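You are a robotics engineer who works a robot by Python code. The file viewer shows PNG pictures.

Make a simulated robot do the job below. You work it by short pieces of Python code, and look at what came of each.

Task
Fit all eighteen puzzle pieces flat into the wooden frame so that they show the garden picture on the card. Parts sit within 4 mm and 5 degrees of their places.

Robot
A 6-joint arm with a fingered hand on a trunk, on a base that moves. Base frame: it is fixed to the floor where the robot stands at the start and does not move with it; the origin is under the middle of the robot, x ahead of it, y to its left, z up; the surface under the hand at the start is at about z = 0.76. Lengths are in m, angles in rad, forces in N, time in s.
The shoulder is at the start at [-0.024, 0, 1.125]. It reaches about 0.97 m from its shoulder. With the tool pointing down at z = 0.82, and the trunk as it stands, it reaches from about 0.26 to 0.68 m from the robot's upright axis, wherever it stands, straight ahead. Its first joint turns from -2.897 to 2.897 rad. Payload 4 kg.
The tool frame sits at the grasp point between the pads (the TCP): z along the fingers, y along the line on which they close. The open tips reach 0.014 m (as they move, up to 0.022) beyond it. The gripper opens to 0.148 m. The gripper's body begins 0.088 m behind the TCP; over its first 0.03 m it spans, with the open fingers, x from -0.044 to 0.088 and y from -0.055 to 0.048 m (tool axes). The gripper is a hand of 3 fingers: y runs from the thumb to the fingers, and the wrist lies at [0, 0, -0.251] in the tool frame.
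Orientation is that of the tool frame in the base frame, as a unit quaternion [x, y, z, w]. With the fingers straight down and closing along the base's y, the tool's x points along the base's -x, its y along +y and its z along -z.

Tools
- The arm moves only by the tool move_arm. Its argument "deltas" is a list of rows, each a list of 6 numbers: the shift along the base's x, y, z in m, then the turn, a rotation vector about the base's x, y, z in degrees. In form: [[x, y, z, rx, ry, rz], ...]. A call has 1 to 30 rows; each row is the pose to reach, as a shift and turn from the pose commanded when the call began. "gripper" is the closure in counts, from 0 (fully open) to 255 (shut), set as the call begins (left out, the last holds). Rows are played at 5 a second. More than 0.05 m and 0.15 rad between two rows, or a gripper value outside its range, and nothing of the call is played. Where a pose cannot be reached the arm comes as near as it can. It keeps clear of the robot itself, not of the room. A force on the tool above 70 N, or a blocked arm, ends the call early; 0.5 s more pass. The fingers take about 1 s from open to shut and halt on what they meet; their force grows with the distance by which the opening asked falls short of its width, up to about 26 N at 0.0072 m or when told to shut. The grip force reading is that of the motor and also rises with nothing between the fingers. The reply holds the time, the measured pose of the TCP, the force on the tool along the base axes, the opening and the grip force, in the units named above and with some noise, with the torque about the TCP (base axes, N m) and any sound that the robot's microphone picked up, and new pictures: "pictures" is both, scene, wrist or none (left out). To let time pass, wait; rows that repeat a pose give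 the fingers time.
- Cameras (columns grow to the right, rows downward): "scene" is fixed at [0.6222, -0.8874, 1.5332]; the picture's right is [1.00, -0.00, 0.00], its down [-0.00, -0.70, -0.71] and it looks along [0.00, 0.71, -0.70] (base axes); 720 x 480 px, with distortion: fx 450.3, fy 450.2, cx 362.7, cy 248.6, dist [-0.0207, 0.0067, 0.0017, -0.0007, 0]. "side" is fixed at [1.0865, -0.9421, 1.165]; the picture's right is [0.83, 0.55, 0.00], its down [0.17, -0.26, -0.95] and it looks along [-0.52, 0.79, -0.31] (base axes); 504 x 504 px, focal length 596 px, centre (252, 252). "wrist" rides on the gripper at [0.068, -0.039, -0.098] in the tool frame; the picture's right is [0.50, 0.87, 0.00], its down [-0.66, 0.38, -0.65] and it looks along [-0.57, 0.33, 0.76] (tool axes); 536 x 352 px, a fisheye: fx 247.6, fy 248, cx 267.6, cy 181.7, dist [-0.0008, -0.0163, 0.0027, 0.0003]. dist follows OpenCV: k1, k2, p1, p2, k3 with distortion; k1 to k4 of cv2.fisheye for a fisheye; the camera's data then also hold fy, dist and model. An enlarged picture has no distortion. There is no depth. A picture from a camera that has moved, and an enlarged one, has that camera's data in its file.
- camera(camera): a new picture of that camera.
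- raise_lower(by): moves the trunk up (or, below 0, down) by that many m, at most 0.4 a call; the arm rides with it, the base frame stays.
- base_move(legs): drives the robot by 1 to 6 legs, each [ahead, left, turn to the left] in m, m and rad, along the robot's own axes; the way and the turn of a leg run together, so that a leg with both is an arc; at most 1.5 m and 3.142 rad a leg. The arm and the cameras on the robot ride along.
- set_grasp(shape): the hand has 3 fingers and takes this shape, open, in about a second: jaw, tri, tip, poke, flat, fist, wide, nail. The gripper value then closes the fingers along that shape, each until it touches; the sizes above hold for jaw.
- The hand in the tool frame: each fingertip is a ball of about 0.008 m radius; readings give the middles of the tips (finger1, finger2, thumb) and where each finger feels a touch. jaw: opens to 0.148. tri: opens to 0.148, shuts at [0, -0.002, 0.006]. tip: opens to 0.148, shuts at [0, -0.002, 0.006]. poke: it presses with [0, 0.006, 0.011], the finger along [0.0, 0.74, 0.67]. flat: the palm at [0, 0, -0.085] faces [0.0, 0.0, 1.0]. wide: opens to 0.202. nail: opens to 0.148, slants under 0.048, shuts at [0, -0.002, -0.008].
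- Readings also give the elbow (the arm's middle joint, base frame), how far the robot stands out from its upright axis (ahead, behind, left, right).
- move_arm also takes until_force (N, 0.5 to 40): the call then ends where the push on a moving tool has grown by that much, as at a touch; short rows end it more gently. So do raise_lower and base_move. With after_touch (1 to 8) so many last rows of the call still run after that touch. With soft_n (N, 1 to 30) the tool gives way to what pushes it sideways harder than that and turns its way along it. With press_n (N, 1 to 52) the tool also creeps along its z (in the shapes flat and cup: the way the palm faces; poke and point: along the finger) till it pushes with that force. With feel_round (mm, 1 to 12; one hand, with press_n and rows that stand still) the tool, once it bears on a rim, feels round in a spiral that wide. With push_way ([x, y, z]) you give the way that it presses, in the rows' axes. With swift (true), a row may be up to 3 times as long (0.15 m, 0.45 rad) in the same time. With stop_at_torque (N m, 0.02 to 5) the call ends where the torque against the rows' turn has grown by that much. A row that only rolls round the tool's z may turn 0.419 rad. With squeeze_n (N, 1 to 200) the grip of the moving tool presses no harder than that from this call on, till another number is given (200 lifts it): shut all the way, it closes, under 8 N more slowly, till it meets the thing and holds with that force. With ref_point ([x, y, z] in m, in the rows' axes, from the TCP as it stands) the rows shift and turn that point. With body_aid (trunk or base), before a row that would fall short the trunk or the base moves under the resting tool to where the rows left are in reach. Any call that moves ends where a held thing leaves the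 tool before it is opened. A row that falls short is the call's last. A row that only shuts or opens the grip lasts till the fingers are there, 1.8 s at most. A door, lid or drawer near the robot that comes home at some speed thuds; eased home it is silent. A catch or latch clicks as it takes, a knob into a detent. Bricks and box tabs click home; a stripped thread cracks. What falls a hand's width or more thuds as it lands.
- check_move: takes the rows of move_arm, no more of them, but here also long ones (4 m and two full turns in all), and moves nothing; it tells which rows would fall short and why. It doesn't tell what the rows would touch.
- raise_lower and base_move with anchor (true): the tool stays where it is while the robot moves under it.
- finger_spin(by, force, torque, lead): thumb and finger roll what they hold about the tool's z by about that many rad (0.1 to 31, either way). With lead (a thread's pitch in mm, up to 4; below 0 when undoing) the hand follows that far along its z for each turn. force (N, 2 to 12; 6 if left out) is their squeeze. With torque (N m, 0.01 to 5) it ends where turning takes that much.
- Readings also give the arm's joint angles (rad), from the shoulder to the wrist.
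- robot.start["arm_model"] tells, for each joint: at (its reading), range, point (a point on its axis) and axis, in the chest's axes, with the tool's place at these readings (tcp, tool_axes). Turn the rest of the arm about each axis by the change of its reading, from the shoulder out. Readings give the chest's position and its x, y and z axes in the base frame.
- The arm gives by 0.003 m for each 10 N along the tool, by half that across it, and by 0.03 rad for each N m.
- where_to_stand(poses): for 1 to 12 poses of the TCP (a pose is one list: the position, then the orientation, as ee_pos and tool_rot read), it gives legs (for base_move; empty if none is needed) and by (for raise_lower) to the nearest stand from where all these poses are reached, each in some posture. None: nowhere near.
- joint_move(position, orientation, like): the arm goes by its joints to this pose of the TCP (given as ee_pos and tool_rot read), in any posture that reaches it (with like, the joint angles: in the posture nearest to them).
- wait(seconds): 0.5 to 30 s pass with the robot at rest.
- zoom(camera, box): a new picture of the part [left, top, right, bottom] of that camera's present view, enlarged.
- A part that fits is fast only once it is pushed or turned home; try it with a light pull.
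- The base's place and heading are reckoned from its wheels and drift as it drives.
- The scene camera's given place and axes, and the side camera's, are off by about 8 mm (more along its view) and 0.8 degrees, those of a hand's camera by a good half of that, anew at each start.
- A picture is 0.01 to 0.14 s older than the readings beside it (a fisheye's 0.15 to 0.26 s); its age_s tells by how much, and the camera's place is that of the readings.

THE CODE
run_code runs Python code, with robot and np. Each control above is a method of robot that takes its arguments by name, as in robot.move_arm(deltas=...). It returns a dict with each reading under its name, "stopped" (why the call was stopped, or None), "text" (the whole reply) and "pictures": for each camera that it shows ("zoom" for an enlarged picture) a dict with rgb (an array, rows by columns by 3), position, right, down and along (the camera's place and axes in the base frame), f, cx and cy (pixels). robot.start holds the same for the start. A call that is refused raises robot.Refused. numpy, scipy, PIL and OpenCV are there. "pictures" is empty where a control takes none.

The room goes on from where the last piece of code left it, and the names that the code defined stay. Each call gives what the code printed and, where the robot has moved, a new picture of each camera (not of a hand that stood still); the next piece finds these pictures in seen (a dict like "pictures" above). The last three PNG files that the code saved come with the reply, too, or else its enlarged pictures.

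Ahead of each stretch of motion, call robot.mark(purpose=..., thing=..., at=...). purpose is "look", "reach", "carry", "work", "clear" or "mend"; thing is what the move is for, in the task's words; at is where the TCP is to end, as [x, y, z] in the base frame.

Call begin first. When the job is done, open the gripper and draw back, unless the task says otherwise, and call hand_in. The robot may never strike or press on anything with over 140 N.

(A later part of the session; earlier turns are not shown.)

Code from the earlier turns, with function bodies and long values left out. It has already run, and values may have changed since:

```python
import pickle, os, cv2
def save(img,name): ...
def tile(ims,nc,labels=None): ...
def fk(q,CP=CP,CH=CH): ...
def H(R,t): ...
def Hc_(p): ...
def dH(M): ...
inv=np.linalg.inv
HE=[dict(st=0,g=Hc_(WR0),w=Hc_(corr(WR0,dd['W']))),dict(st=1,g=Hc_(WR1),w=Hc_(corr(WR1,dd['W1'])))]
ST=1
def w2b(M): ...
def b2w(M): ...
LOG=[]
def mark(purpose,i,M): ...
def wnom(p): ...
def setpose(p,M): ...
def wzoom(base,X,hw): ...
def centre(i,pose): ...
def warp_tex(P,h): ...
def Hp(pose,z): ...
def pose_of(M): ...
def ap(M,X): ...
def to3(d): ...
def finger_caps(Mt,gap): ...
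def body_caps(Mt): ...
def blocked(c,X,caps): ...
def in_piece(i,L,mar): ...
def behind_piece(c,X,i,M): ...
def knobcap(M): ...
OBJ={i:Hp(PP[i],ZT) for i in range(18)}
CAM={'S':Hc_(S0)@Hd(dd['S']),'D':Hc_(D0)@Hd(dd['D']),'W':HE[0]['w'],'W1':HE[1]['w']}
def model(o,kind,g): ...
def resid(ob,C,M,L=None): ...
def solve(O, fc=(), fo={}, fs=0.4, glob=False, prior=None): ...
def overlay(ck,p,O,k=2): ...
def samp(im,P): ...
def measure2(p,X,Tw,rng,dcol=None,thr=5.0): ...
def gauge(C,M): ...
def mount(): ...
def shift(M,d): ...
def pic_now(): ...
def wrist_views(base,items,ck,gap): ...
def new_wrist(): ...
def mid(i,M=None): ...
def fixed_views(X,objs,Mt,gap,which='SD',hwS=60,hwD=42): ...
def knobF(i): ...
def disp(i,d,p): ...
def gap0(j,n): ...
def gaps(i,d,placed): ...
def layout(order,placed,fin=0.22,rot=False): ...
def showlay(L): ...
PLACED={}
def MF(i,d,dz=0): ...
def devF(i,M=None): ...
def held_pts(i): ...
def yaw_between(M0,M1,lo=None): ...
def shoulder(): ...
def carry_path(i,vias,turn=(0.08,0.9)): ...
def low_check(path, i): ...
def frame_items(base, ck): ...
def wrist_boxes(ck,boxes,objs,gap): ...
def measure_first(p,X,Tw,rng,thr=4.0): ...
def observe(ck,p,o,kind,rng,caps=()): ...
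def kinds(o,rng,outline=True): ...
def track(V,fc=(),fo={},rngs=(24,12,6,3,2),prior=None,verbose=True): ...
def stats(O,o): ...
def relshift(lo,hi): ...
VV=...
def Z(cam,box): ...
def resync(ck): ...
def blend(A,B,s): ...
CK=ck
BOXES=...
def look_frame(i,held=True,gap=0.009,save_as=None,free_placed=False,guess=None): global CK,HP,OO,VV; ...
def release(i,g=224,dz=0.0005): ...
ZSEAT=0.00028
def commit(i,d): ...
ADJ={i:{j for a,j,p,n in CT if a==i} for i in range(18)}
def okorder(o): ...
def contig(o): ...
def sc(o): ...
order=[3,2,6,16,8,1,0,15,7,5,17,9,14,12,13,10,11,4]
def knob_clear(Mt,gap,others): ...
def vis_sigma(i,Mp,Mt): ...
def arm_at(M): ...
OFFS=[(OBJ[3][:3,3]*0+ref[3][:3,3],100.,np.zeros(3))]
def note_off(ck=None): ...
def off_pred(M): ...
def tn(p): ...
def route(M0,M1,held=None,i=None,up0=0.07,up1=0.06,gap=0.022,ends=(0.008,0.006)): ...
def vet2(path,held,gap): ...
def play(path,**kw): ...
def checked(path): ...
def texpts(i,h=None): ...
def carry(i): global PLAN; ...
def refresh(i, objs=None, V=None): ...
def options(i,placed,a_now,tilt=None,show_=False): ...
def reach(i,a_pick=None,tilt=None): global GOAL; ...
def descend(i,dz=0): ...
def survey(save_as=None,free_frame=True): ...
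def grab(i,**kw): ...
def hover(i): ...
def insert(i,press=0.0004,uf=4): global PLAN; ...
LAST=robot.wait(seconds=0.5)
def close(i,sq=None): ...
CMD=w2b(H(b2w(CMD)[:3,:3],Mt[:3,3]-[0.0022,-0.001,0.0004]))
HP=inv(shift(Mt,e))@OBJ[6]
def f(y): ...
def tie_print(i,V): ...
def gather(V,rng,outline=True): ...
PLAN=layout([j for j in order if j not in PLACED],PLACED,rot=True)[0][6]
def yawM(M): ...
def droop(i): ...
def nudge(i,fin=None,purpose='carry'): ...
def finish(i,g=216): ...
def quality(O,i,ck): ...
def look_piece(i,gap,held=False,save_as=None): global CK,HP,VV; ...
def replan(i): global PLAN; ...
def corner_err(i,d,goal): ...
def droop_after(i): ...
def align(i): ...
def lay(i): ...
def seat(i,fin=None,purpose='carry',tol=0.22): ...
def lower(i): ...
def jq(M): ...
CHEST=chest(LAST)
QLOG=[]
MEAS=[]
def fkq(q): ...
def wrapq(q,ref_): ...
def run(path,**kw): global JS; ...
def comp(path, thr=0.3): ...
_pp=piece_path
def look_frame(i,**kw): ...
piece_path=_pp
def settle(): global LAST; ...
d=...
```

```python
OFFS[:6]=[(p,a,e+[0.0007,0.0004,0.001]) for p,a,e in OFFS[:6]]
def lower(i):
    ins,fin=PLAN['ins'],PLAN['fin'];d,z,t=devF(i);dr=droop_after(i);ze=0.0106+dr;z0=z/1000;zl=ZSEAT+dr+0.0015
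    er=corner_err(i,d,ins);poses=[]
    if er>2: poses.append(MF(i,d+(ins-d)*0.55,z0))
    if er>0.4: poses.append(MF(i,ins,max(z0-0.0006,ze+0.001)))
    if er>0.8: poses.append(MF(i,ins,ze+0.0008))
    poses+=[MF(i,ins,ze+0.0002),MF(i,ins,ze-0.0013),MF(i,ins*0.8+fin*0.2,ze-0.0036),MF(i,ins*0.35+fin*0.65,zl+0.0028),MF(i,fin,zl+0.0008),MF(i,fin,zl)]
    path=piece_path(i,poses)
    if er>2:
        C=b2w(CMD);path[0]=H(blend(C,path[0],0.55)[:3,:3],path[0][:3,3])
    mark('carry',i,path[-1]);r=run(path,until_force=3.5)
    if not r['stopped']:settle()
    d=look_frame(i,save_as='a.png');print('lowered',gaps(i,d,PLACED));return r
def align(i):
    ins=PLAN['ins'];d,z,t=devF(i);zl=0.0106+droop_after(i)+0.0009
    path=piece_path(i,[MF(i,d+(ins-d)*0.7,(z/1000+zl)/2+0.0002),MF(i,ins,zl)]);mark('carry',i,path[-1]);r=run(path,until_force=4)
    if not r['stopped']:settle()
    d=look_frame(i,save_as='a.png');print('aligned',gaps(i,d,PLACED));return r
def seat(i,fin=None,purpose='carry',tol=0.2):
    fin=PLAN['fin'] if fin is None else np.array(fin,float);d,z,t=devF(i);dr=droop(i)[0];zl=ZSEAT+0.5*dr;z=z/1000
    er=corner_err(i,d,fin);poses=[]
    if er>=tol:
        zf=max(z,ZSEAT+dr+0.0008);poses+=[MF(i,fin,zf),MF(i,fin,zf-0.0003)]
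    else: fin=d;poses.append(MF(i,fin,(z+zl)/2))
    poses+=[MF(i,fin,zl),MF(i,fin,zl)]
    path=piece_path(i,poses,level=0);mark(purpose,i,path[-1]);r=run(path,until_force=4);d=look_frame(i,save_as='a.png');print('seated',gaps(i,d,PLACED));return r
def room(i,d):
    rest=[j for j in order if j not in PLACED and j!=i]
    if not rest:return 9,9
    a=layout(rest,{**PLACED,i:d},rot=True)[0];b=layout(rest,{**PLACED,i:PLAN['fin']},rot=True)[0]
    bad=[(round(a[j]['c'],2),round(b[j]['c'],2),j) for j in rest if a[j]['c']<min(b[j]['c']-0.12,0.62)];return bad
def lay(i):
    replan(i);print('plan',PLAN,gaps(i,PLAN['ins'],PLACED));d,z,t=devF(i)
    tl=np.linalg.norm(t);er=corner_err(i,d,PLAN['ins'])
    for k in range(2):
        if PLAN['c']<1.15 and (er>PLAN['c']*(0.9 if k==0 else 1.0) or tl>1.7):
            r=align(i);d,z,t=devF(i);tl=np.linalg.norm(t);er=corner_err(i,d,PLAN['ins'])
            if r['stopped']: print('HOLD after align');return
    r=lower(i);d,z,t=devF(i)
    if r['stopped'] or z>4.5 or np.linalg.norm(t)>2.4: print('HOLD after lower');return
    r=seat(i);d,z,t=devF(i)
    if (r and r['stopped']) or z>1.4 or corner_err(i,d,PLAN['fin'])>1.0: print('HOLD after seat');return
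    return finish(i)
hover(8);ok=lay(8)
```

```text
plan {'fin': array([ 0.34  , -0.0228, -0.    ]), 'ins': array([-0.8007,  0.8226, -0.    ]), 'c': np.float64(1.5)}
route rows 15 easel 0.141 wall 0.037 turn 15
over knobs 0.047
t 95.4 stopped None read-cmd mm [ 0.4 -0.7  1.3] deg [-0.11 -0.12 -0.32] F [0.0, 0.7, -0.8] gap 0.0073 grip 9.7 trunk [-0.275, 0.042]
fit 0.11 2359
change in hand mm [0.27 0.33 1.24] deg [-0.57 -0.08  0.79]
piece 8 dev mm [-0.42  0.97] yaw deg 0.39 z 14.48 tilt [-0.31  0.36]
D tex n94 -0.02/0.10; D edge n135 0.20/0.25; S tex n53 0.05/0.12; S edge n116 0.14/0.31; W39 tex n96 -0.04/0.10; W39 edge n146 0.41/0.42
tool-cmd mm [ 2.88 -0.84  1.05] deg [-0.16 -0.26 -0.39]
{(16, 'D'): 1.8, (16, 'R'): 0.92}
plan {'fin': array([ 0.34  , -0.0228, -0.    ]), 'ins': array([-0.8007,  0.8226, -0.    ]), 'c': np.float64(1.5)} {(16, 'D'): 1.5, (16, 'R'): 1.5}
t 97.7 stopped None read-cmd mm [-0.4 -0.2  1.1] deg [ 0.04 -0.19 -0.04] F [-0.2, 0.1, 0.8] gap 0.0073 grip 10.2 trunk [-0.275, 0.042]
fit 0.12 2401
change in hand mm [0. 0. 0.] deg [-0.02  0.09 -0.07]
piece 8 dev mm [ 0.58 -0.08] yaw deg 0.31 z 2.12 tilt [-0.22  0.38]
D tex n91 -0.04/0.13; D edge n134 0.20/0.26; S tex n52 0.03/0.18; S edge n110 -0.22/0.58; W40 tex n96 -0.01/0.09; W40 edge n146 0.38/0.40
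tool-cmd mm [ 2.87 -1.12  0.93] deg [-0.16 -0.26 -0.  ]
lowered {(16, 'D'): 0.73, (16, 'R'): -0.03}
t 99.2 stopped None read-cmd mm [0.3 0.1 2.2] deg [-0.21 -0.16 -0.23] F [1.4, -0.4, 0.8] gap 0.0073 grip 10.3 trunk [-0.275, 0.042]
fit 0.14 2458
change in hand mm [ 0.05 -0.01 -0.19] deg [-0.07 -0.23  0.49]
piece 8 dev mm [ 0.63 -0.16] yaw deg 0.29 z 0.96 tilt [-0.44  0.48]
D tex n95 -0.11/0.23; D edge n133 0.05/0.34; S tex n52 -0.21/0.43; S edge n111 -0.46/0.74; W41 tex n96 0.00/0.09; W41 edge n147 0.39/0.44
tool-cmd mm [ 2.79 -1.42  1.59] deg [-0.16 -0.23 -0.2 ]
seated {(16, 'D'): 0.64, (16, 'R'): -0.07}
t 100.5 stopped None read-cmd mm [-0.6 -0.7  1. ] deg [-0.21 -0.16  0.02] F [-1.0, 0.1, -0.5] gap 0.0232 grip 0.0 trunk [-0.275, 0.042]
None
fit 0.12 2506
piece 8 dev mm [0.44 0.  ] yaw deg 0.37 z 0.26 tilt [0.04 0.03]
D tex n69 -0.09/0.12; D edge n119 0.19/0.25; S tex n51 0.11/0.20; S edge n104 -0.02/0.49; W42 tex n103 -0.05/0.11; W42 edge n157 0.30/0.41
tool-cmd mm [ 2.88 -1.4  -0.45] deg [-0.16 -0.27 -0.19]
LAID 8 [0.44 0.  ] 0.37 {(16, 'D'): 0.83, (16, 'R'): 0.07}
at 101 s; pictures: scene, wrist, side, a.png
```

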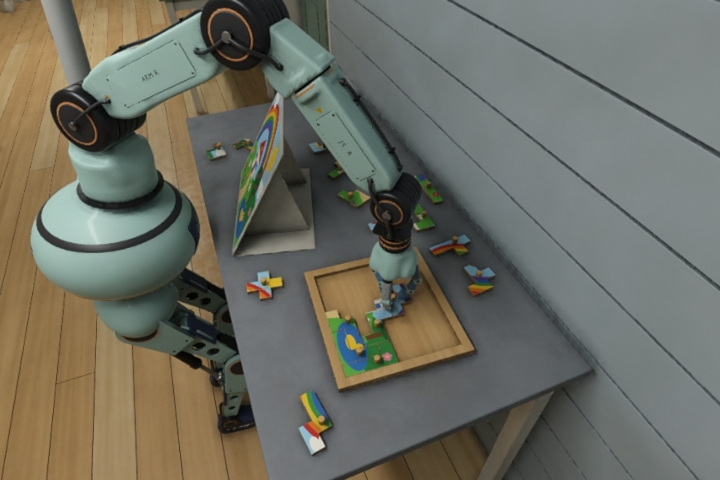

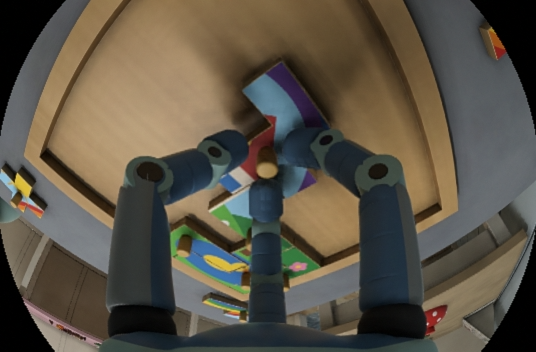

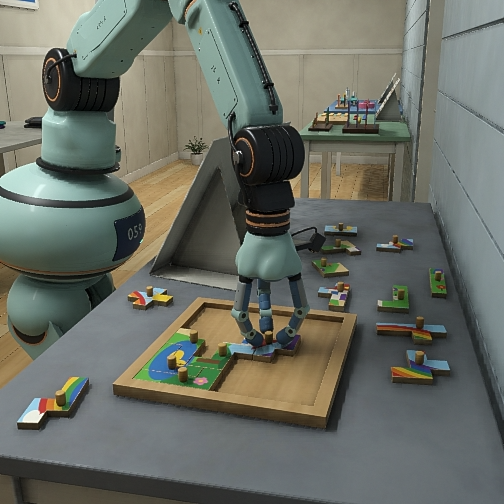

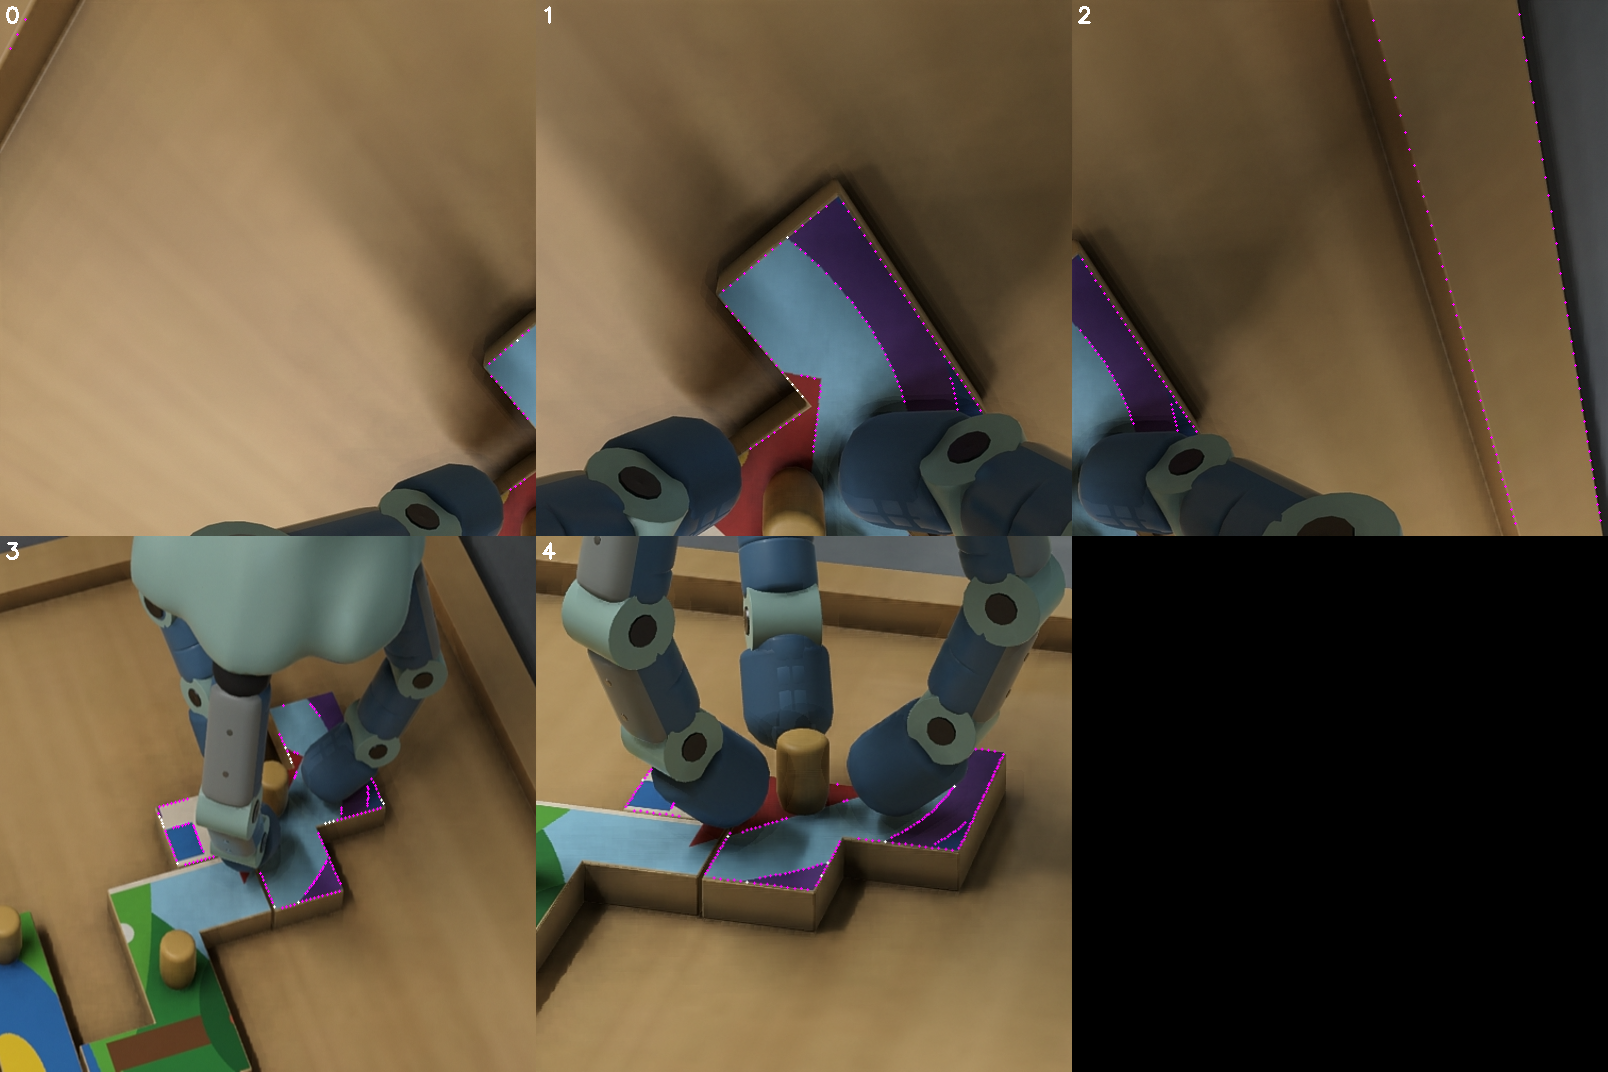

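```python
grab(1);survey()
```

```text
1 [  0.81 120.    58.04   0.07   8.54   0.1    0.4    2.23  -0.84   9.74  79.8 ]
route rows 25 easel 0.072 wall 0.176 turn 9
t 105.9 stopped None read-cmd mm [ 1.3 -0.3  0.6] deg [-0.01 -0.26 -0.27] F [-0.6, 0.2, 0.0] gap 0.0232 grip 0.0 trunk [-0.275, 0.042]
print offset [-0.09 -0.05  0.79  0.99] 0.11
knob in tool mm [ 0.   -0.74 40.89] | (np.int64(88), 94) W43 tex n88 0.01/0.09; W43 edge n98 0.04/0.29 | tool-cmd [ 0.1 -1.   1.4]
down by picture -22.1 by model -22.0
t 107.2 stopped None read-cmd mm [1.1 0.6 2. ] deg [-0.01 -0.26 -0.27] F [0.5, -0.9, 0.5] gap 0.0232 grip 0.1 trunk [-0.275, 0.042]
t 108.3 stopped None read-cmd mm [ 0.4 -0.2  0.3] deg [-0.01 -0.26 -0.27] F [-0.3, 0.3, 0.1] gap 0.0081 grip 10.0 trunk [-0.275, 0.042]
[[0.0059, 0.0029, 0.0055], [-0.0056, 0.0041, 0.0057], [0.0009, -0.005, 0.0059]] [[0.0108, 0.0058, 0.0053], [-0.0096, 0.0063, 0.0041], [-0.0003, -0.0095, 0.0056]]
moved by the grip mm [-0.78  0.94 -0.03] deg [ 0.22 -0.23  0.15]
knob in tool mm [-0.3   0.97 18.73] | (np.int64(51), 52) S tex n43 -0.02/0.12; S edge n86 0.53/0.57; W44 tex n52 -0.02/0.08; W44 edge n72 0.02/0.18 | tool-cmd [ 0.7 -0.2  1.2]
frame moved [-0.05 -0.03  0.03]
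  3: 0.43 -0.64 0.14°  ;  2: 0.56 -0.06 -0.01°  ;  6: 0.09 -0.87 -0.18°  ;  16: 0.27 -0.10 0.13°  ;  8: 0.42 0.02 0.30°  ;
at 108 s; pictures: scene, wrist, side, a.png, b.png
```

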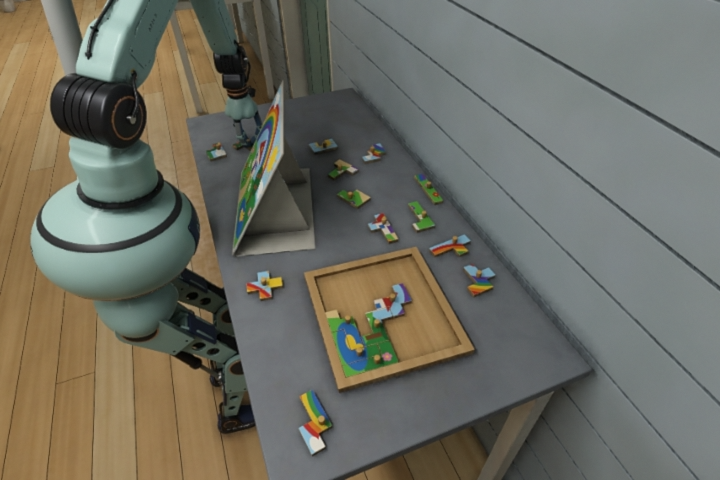

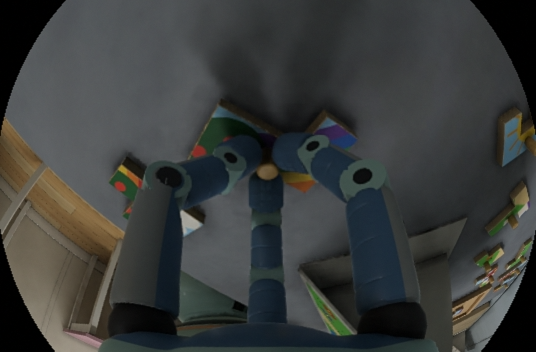

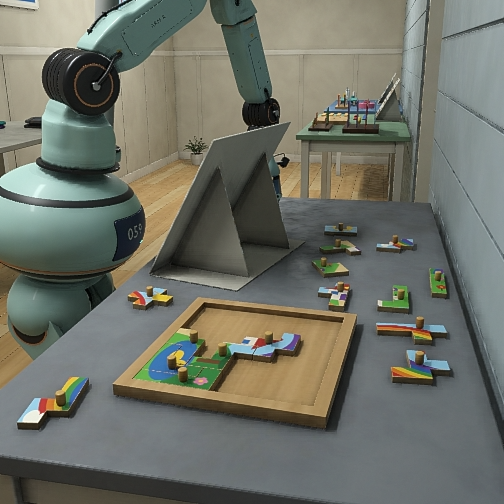

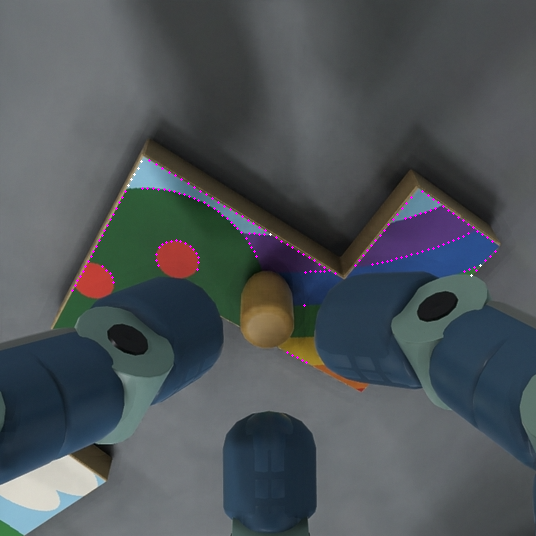

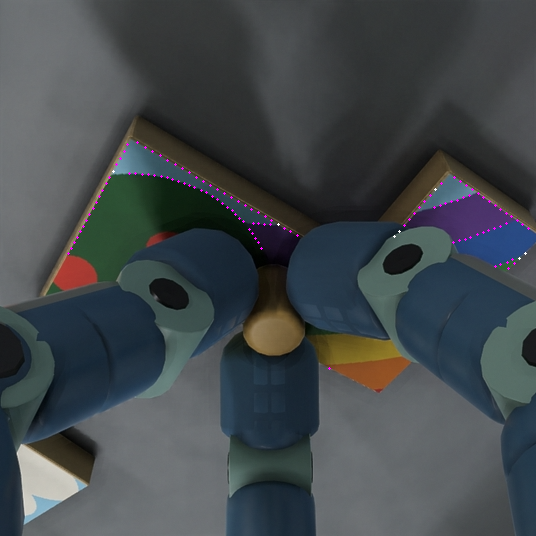

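```python
hover(1);ok=lay(1)
```

```text
plan {'fin': array([ 0.1484, -0.1214, -0.    ]), 'ins': array([ 1.4284,  1.1586, -0.    ]), 'c': np.float64(1.5)}
route rows 26 easel 0.061 wall 0.190 turn 62
over knobs 0.041
t 113.8 stopped None read-cmd mm [ 0.9 -0.7  2.6] deg [ 0.2  -0.12 -0.25] F [0.7, 0.4, -0.5] gap 0.0091 grip 9.8 trunk [-0.275, 0.042]
fit 0.14 3168
change in hand mm [-0.61  0.17  1.25] deg [-0.25  0.62 -0.06]
piece 1 dev mm [1.14 1.69] yaw deg -0.39 z 15.17 tilt [0.85 0.06]
D tex n139 -0.02/0.07; D edge n146 0.21/0.32; S tex n48 0.09/0.12; S edge n72 0.20/0.28; W45 tex n91 -0.04/0.08; W45 edge n133 0.04/0.13
tool-cmd mm [ 3.26 -0.87  1.6 ] deg [ 0.27 -0.11 -0.34]
{(8, 'L'): 1.13, (8, 'D'): 2.12, (16, 'L'): 1.19, (16, 'D'): 1.99}
plan {'fin': array([ 0.1484, -0.1214, -0.    ]), 'ins': array([ 1.4284,  1.1586, -0.    ]), 'c': np.float64(1.5)} {(8, 'L'): 1.5, (8, 'D'): 1.5, (16, 'L'): 1.75, (16, 'D'): 1.73}
t 116.3 stopped None read-cmd mm [-1.4 -1.7 -0. ] deg [ 0.36 -0.09 -0.23] F [0.1, -0.5, 0.2] gap 0.0091 grip 9.9 trunk [-0.275, 0.042]
fit 0.28 2930
change in hand mm [ 0.   -0.06  0.25] deg [ 0.59 -0.21  0.23]
piece 1 dev mm [ 0.42 -0.64] yaw deg 0.19 z 1.82 tilt [ 0.66 -0.36]
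D tex n138 -0.03/0.10; D edge n137 0.31/0.41; S tex n48 0.19/0.33; S edge n71 0.24/0.40; W46 tex n91 -0.03/0.15; W46 edge n134 0.10/0.54
tool-cmd mm [ 2.91 -1.18  0.83] deg [ 0.24  0.05 -0.37]
lowered {(8, 'L'): 0.54, (8, 'D'): -0.35, (16, 'L'): 0.84, (16, 'D'): -0.0}
t 117.8 stopped None read-cmd mm [-0.6 -0.9  1.5] deg [ 0.2  -0.12 -0.04] F [0.0, 1.3, -0.4] gap 0.0091 grip 10.3 trunk [-0.275, 0.042]
fit 0.28 2902
change in hand mm [-0.07  0.03  0.16] deg [ 0.04 -0.19  0.09]
piece 1 dev mm [-0.29 -0.3 ] yaw deg 0.17 z 1.90 tilt [ 0.51 -0.4 ]
D tex n138 -0.02/0.08; D edge n135 0.46/0.51; S tex n48 0.45/0.49; S edge n69 0.57/0.65; W47 tex n91 0.01/0.17; W47 edge n134 0.46/0.51
tool-cmd mm [ 2.62 -0.84  1.94] deg [ 0.27  0.06 -0.29]
seated {(8, 'L'): -0.18, (8, 'D'): 0.0, (16, 'L'): 0.13, (16, 'D'): 0.35}
HOLD after seat
at 118 s; pictures: scene, wrist, side, a.png
```

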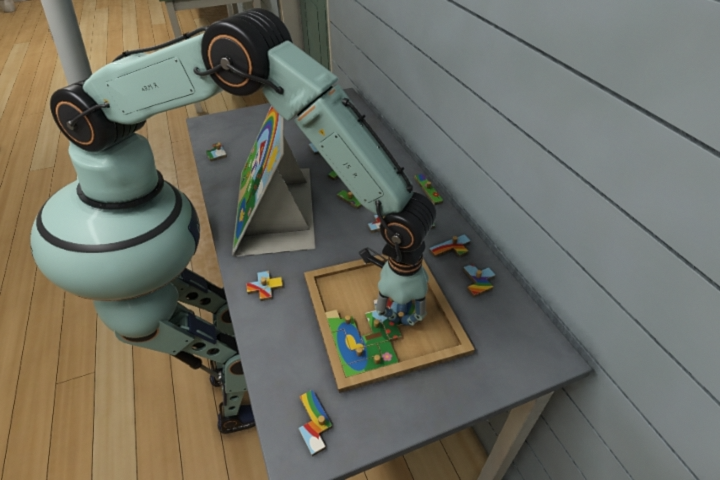

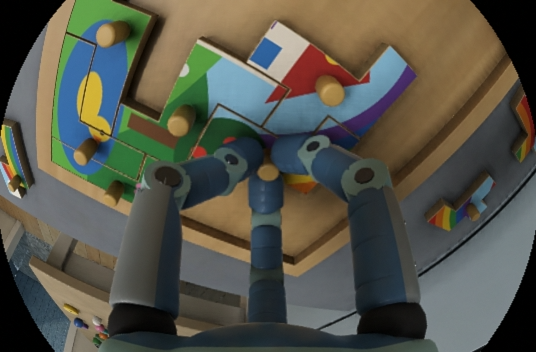

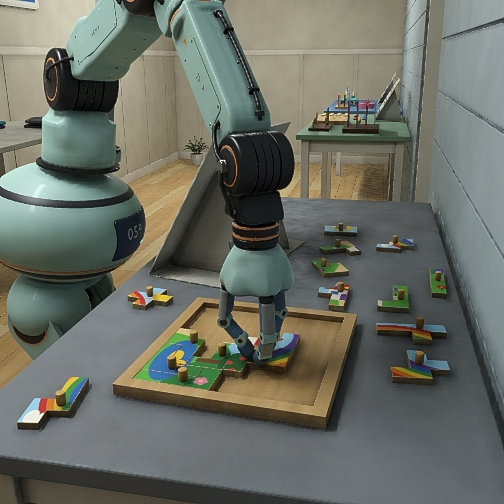

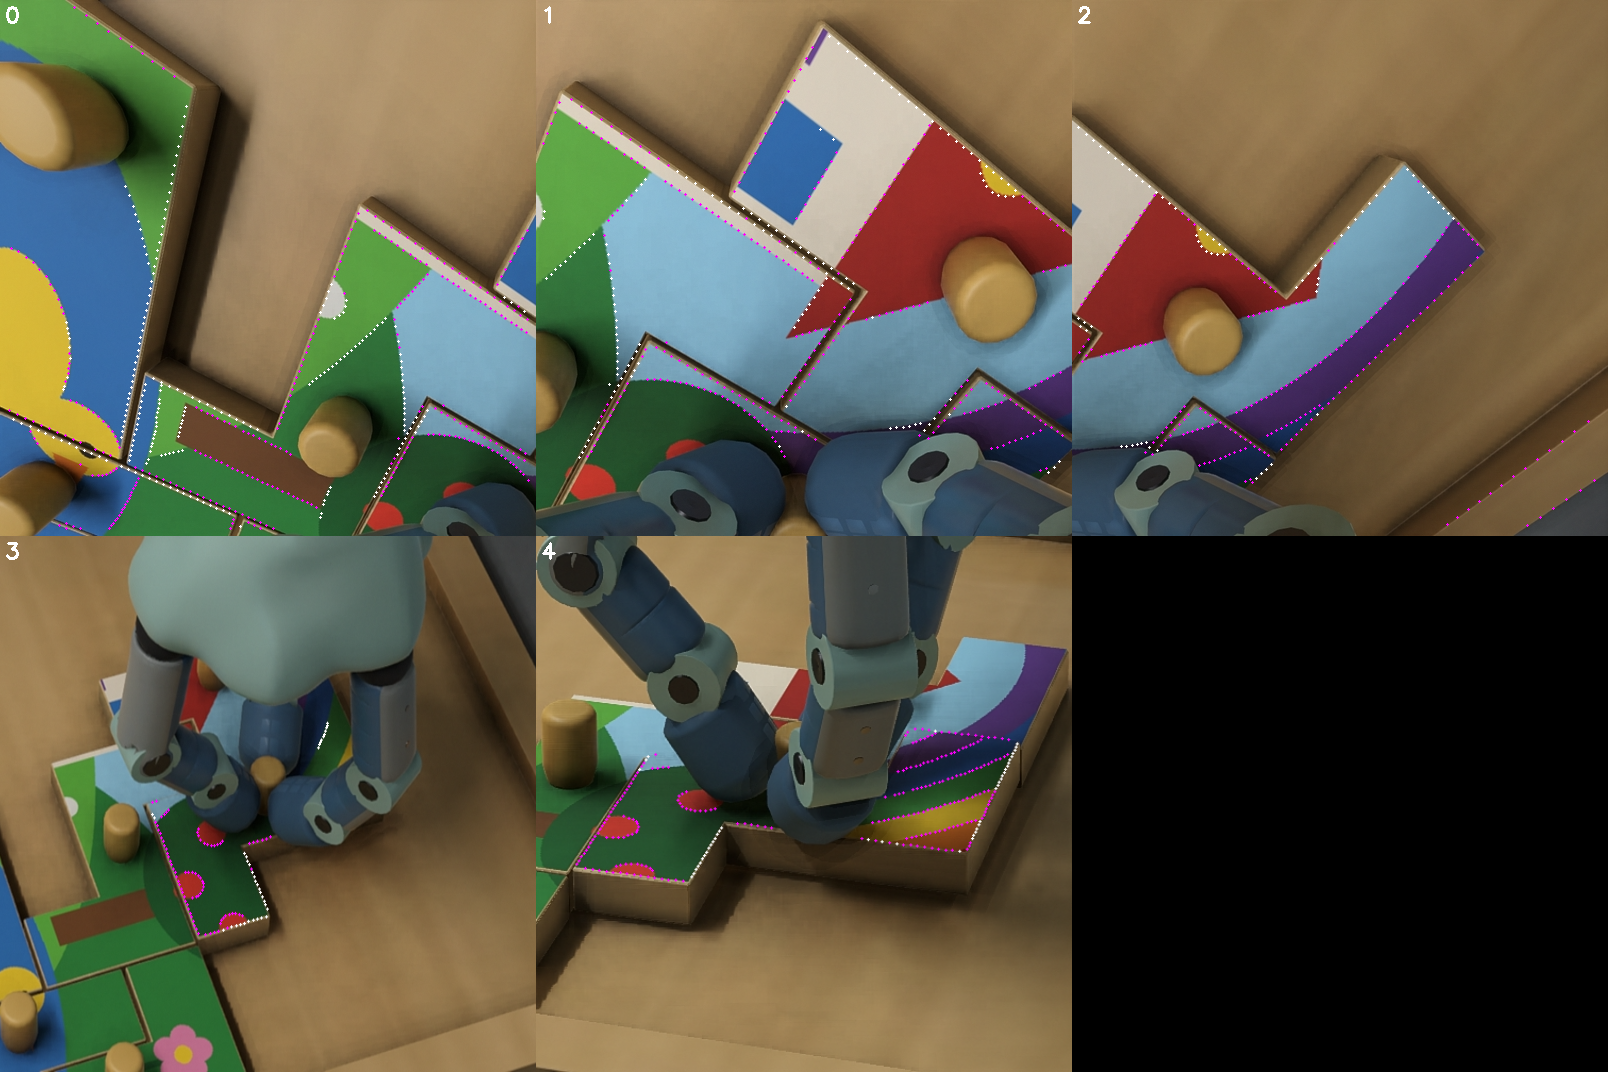

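```python
def look_frame(i,held=True,gap=0.009,save_as=None):
    global CK,HP,VV,OO
    base,ck=new_wrist();CK=ck;laid=[j for j in PLACED if j!=i];stat=['F']+laid
    C=b2w(CMD);Tm=CAM[ck]@inv(mount());CAM[ck][:3,3]+=0.7*(C[:3,3]+off_pred(C)-Tm[:3,3])
    if held: OBJ[i]=CAM[ck]@inv(mount())@HP
    VW=wrist_boxes(ck,BOXES,stat,gap)
    track(VW,fc=[ck],rngs=(18,9,4),verbose=False);Mt=resync(ck)
    if held: OBJ[i]=Mt@HP
    nb=[j for j in laid if j in ADJ[i]];o0={j:OBJ[j].copy() for j in nb}
    VW=[(a,b,stat+[i],finger_caps(Mt,gap)+d[-1:]) for a,b,c,d in VW];VF=fixed_views(mid(i),[i]+nb,Mt,gap,hwS=66,hwD=50)
    track([(a,b,[i],d) for a,b,c,d in VW+VF],fo={i:range(6) if held else [0,1,5]},rngs=(24,14,8,4),verbose=False)
    pr=lambda C,M:np.concatenate([np.zeros(1)]+[dH(inv(o0[j])@M[j])[[0,1,5]]/[0.0002,0.0002,0.004]*0.5 for j in nb])
    fo={j:[0,1,5] for j in nb};fo[i]=range(6)
    VV=VW+VF;OO=track(VV,fc=[ck],fo=fo,rngs=(5,3,2),prior=pr)
    for j in nb:
        d=devF(j)[0];ch=np.r_[d[:2]-PLACED[j][:2],np.degrees(d[2]-PLACED[j][2])]
        if np.abs(ch).max()>0.15: print('  neighbour',j,'now',d[:2].round(2),'%.2f'%np.degrees(d[2]),'change',ch.round(2))
        PLACED[j]=d
    Mt=resync(ck)
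    if held:
        hp=inv(Mt)@OBJ[i];d=dH(inv(HP)@hp);print('change in hand mm',(d[:3]*1000).round(2),'deg',np.degrees(d[3:]).round(2));HP=hp
    d,z,t=devF(i);print('piece',i,'dev mm',d[:2].round(2),'yaw deg %.2f'%np.degrees(d[2]),'z %.2f'%z,'tilt',t.round(2),'| tool-cmd',((Mt[:3,3]-b2w(CMD)[:3,3])*1000).round(2),np.degrees(dH(Mt@inv(b2w(CMD)))[3:]).round(2))
    print('   ',[(k,int(quality(OO,i,k)[0]),quality(OO,i,k)[1]) for k in(ck,'S','D')])
    HE.append(dict(st=ST,g=Hc_(base),w=CAM[ck].copy(),cmd=CMD.copy()))
    MEAS.append(dict(n=len(QLOG),cmd=CMD.copy(),tool=Mt.copy(),i=i,held=held,z=z,st=ST,settled='text' in LAST and LAST is not LOG[-1][2]))
    if save_as: save(tile([overlay(ck,VW[1][1],OO,1)]+[cv2.resize(overlay(v[0],v[1],OO,1)[:,119:-119] if v[0]=='S' else overlay(v[0],v[1],OO,1),(536,536)) for v in VF],3),save_as)
    return d
settle();d=look_frame(1,save_as='a.png');print(gaps(1,d,PLACED));replan(1);print(PLAN,room(1,d))
showlay(layout([j for j in order if j not in PLACED and j!=1],{**PLACED,1:d},rot=True)[0])
```

```text
fit 0.13 3533
  neighbour 16 now [ 0.13 -0.6 ] 0.22 change [-0.14 -0.5   0.09]
  neighbour 8 now [-0.12 -0.44] 0.34 change [-0.54 -0.46  0.04]
change in hand mm [ 0.11  0.13 -0.27] deg [-0.2   0.01 -0.09]
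piece 1 dev mm [-0.53 -0.47] yaw deg 0.32 z 1.72 tilt [ 0.46 -0.35] | tool-cmd [ 2.18 -0.6   2.02] [ 0.27 -0.1  -0.06]
    [('W48', 93, 96), ('S', 49, 49), ('D', 135, 141)]
{(8, 'L'): 0.14, (8, 'D'): 0.23, (16, 'L'): 0.12, (16, 'D'): 0.67}
{'fin': array([-0.2609, -0.3922, -0.    ]), 'ins': array([ 1.0191,  0.7261, -0.    ]), 'c': np.float64(1.5)} []
0:0.97 15:0.98 7:0.56 5:0.64 17:0.95 9:1.50 14:0.80 12:0.88 13:0.92 10:0.62 11:0.62 4:0.56
at 118 s; pictures: scene, wrist, side, a.png
```

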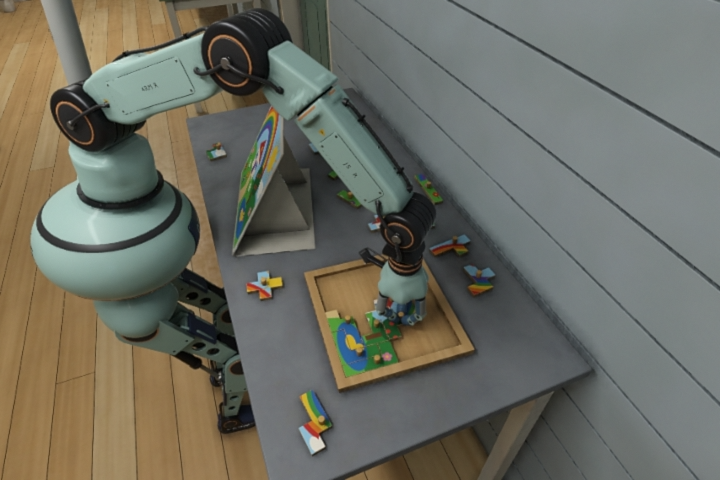

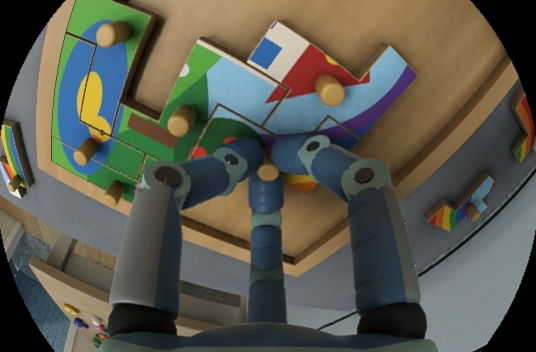

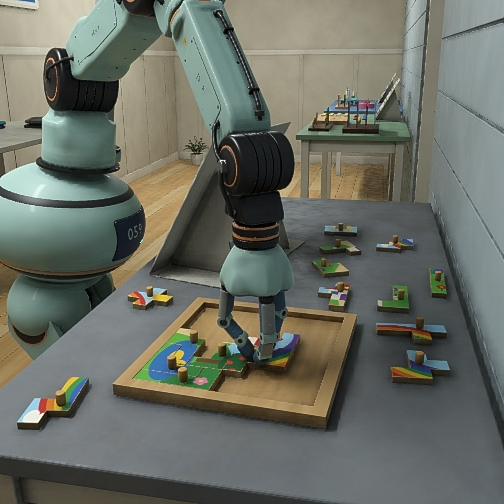

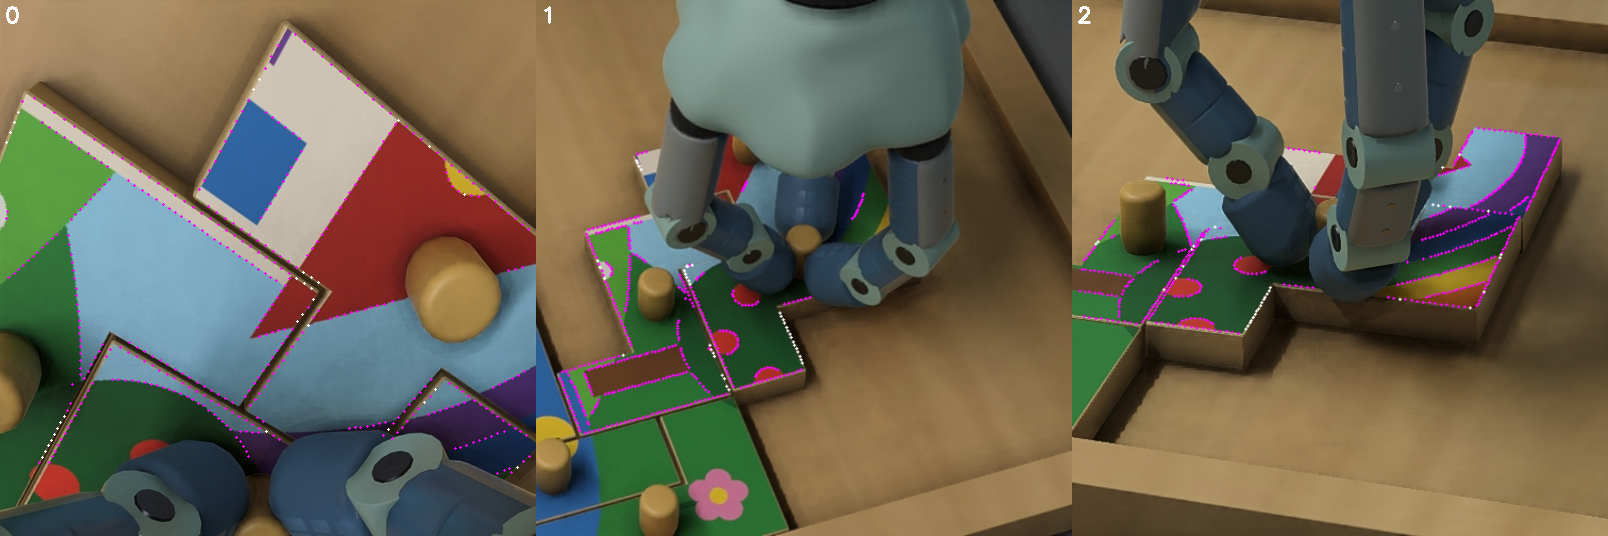

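```python
def jac(q):
    q7=np.zeros(7);q7[[0,1,3,4,5,6]]=q;p,R,P,A=fk(q7,*CHEST);return np.array([np.r_[np.cross(A[k],p-P[k]),A[k]] for k in[0,1,3,4,5,6]]).T
pn=0
for h in MEAS:
    qc=jq(h['cmd']);qa=jq(w2b(h['tool']));st=np.array(QLOG[pn:h['n']])*1000;pn=h['n']
    for s_ in st[-9:]: print('      ',s_.round(1))
    print(h['i'],'z %.1f'%h['z'],h['held'],'actual-cmd',np.round((qa-qc)*1000,1),((h['tool'][:3,3]-b2w(h['cmd'])[:3,3])*1000).round(2))
print(jac(jq(CMD))[:3].round(2))
```

```text
16 z 0.4 True actual-cmd [  1.    2.  -12.1   0.8  11.3  -1.9] [ 2.49 -1.09  1.78]
       [ 0.  -4.6  2.9  0.   3.2  0.1]
       [ 1.3 -0.8  2.  -0.  -4.7  4.7]
       [ 0.  -0.   0.  -0.  -0.3  0. ]
       [-0.   5.4 -3.  -0.  -1.3  0. ]
       [0. 0. 0. 0. 0. 0.]
16 z 0.6 True actual-cmd [  1.1   3.6 -14.9   0.8  14.9   0.3] [ 2.46 -1.12  1.52]
16 z 0.6 True actual-cmd [  0.5   3.1 -13.5   1.4  13.1   0.4] [ 2.5  -0.71  1.4 ]
       [ 0.3 -4.3  1.4 -0.5  2.9  0.3]
       [ 0.3 -3.8  1.2 -0.5  2.6  0.3]
16 z 0.2 False actual-cmd [  0.3   4.1 -13.6   1.6  12.4   0.2] [ 2.46 -0.6   0.9 ]
       [  78.3  -17.4   34.5   16.   -14.2 -122.8]
       [  80.    -6.6   18.3   16.    -7.7 -124.5]
       [  80.4    4.4    2.3   15.4   -1.8 -123. ]
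       [  73.6   15.2  -12.1   13.2    2.2 -109.4]
       [ 58.9  24.7 -20.6  10.3   0.8 -85.6]
       [ 40.   35.5 -22.1   8.2  -9.7 -60.1]
       [ 12.5  39.1 -13.9   5.9 -23.9 -27.3]
       [ -0.3  26.6  -6.7   3.2 -19.7  -4. ]
       [-0.9 12.9 -3.4  1.5 -9.5 -1.1]
8 z 14.5 True actual-cmd [-0.5  1.2 -7.1 -2.4  0.4  9.7] [ 2.88 -0.84  1.05]
       [-0.6  0.5  1.2  0.2 -1.7  7.1]
       [-0.4  5.1 -1.4  0.6 -3.7 -0.4]
       [-0.2  3.  -0.8  0.3 -2.1 -0.2]
       [ 0.2  4.6 -1.3  0.6 -3.2 -0.9]
       [ 0.8  4.9 -1.4  0.7 -3.4 -1.6]
       [ 0.6  4.  -1.2  0.6 -2.8 -1.3]
       [-0.1  1.6 -0.5  0.2 -1.1 -0.1]
8 z 2.1 True actual-cmd [-0.1  1.6 -7.6 -2.2  0.7  2.4] [ 2.87 -1.12  0.93]
       [-0.5 -0.2  0.4 -0.1 -0.2  6. ]
       [-0.   0.6 -0.2  0.1 -0.4 -0. ]
       [-0.2  2.7 -0.9  0.3 -1.8 -0.2]
       [0. 0. 0. 0. 0. 0.]
8 z 1.0 True actual-cmd [ 0.5  0.5 -7.8 -2.8  2.3  5.9] [ 2.79 -1.42  1.59]
       [ 0.1 -1.4  0.4 -0.2  1.   0.1]
       [ 0.2 -2.6  0.8 -0.3  1.8  0.2]
8 z 0.3 False actual-cmd [ 0.2  4.5 -8.8 -1.8 -1.1  4.9] [ 2.88 -1.4  -0.45]
       [  89.1   22.1  -44.1   15.8   28.  -154.7]
       [  85.2   29.5  -58.6   12.    35.8 -143.6]
       [  80.6   38.2  -73.7    8.5   42.5 -131.6]
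       [  71.7   46.8  -84.9    5.4   44.9 -113.2]
       [ 54.9  51.9 -82.6   3.2  36.2 -85. ]
       [ 33.5  58.3 -65.7   3.1  11.1 -57. ]
       [  6.5  45.9 -25.2   3.4 -19.7 -25.9]
       [ -1.2  26.8  -8.2   2.4 -18.5  -2.7]
       [-0.9 12.1 -3.6  1.1 -8.5 -0.7]
1 z 15.2 True actual-cmd [  1.7   4.8 -16.5   5.7  12.3   1.4] [ 3.26 -0.87  1.6 ]
       [ 0.9  0.9  0.5  0.2 -1.2 -8.1]
       [-0.4  4.9 -1.5  0.4 -3.4 -0.3]
       [-0.1  1.1 -0.4  0.1 -0.8 -0.1]
       [-0.2  2.9 -0.9  0.3 -1.9 -0.2]
       [-0.4  3.6  0.4  0.5 -4.  -0.4]
       [-0.5  2.8  2.6  0.7 -5.4 -0.6]
       [-0.4  2.4  1.9  0.6 -4.4 -0.5]
       [-0.1  1.5 -0.5  0.1 -1.  -0.1]
1 z 1.8 True actual-cmd [  1.6   6.9 -18.8   3.2  14.6   3.8] [ 2.91 -1.18  0.83]
       [-0.8  0.4 -1.2 -0.2  0.6  4.3]
       [-0.   0.6 -0.2  0.1 -0.4 -0. ]
       [-0.1  1.7 -0.6  0.2 -1.1 -0.1]
       [0. 0. 0. 0. 0. 0.]
1 z 1.9 True actual-cmd [  1.6   4.1 -16.6   3.8  15.7   1.9] [ 2.62 -0.84  1.94]
1 z 1.7 True actual-cmd [  1.9   1.4 -10.5   6.    9.9  -4.3] [ 2.18 -0.6   2.02]
[[-0.21 -0.33 -0.45  0.08 -0.22 -0.  ]
 [-0.6   0.07  0.15  0.15  0.12  0.  ]
 [ 0.06 -0.6  -0.26  0.    0.    0.  ]]
at 118 s; pictures: none, as the robot has not moved
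```

```python
d,z,t=devF(1);fin=np.array([-0.3,-0.35,0.002]);dr=droop(1)[0]
path=piece_path(1,[MF(1,fin,0.0008),MF(1,fin,ZSEAT+0.4*dr-0.0004)],level=0);mark('carry',1,path[-1]);r=run(path,until_force=4)
d=look_frame(1,save_as='a.png');print(gaps(1,d,PLACED))
if devF(1)[1]<1.3 and finish(1):
    for o in([0,15,7],[7,0,15],[0,7,15]):
        showlay(layout(o+order[9:],PLACED,rot=True)[0])
```

```text
t 119.0 stopped None read-cmd mm [0.2 1.  2. ] deg [ 0.2  -0.12  0.16] F [0.2, 0.9, 2.5] gap 0.0092 grip 9.7 trunk [-0.275, 0.042]
fit 0.13 3578
change in hand mm [ 0.05 -0.09  0.12] deg [-0.34 -0.49 -0.16]
piece 1 dev mm [-0.12  0.34] yaw deg 0.16 z 0.27 tilt [-0.03 -0.01] | tool-cmd [ 2.99 -0.45  2.07] [ 0.26 -0.09  0.14]
    [('W49', 91, 92), ('S', 49, 49), ('D', 136, 141)]
{(8, 'L'): 0.54, (8, 'D'): 1.08, (16, 'L'): 0.48, (16, 'D'): 1.45}
t 119.9 stopped None read-cmd mm [0.3 1.4 1.9] deg [ 0.36 -0.09  0.16] F [0.3, -0.5, 0.4] gap 0.0233 grip 0.0 trunk [-0.275, 0.042]
None
fit 0.13 3561
piece 1 dev mm [-0.36  0.04] yaw deg 0.55 z 0.27 tilt [-0.03 -0.01] | tool-cmd [ 2.66 -0.36  0.87] [ 0.26 -0.1   0.14]
    [('W50', 86, 88), ('S', 59, 60), ('D', 138, 140)]
LAID 1 [-0.36  0.04] 0.55 {(8, 'L'): 0.22, (8, 'D'): 0.59, (16, 'L'): 0.38, (16, 'D'): 1.14}
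0:0.80 15:0.71 7:0.55 5:0.61 17:0.96 9:1.50 14:0.78 12:0.87 13:0.75 10:0.62 11:0.62 4:0.56
7:0.55 0:0.80 15:0.71 5:0.61 17:0.96 9:1.50 14:0.78 12:0.87 13:0.75 10:0.62 11:0.62 4:0.56
0:0.80 7:0.55 15:0.71 5:0.61 17:0.96 9:1.50 14:0.78 12:0.87 13:0.75 10:0.62 11:0.62 4:0.56
at 120 s; pictures: scene, wrist, side, a.png
```

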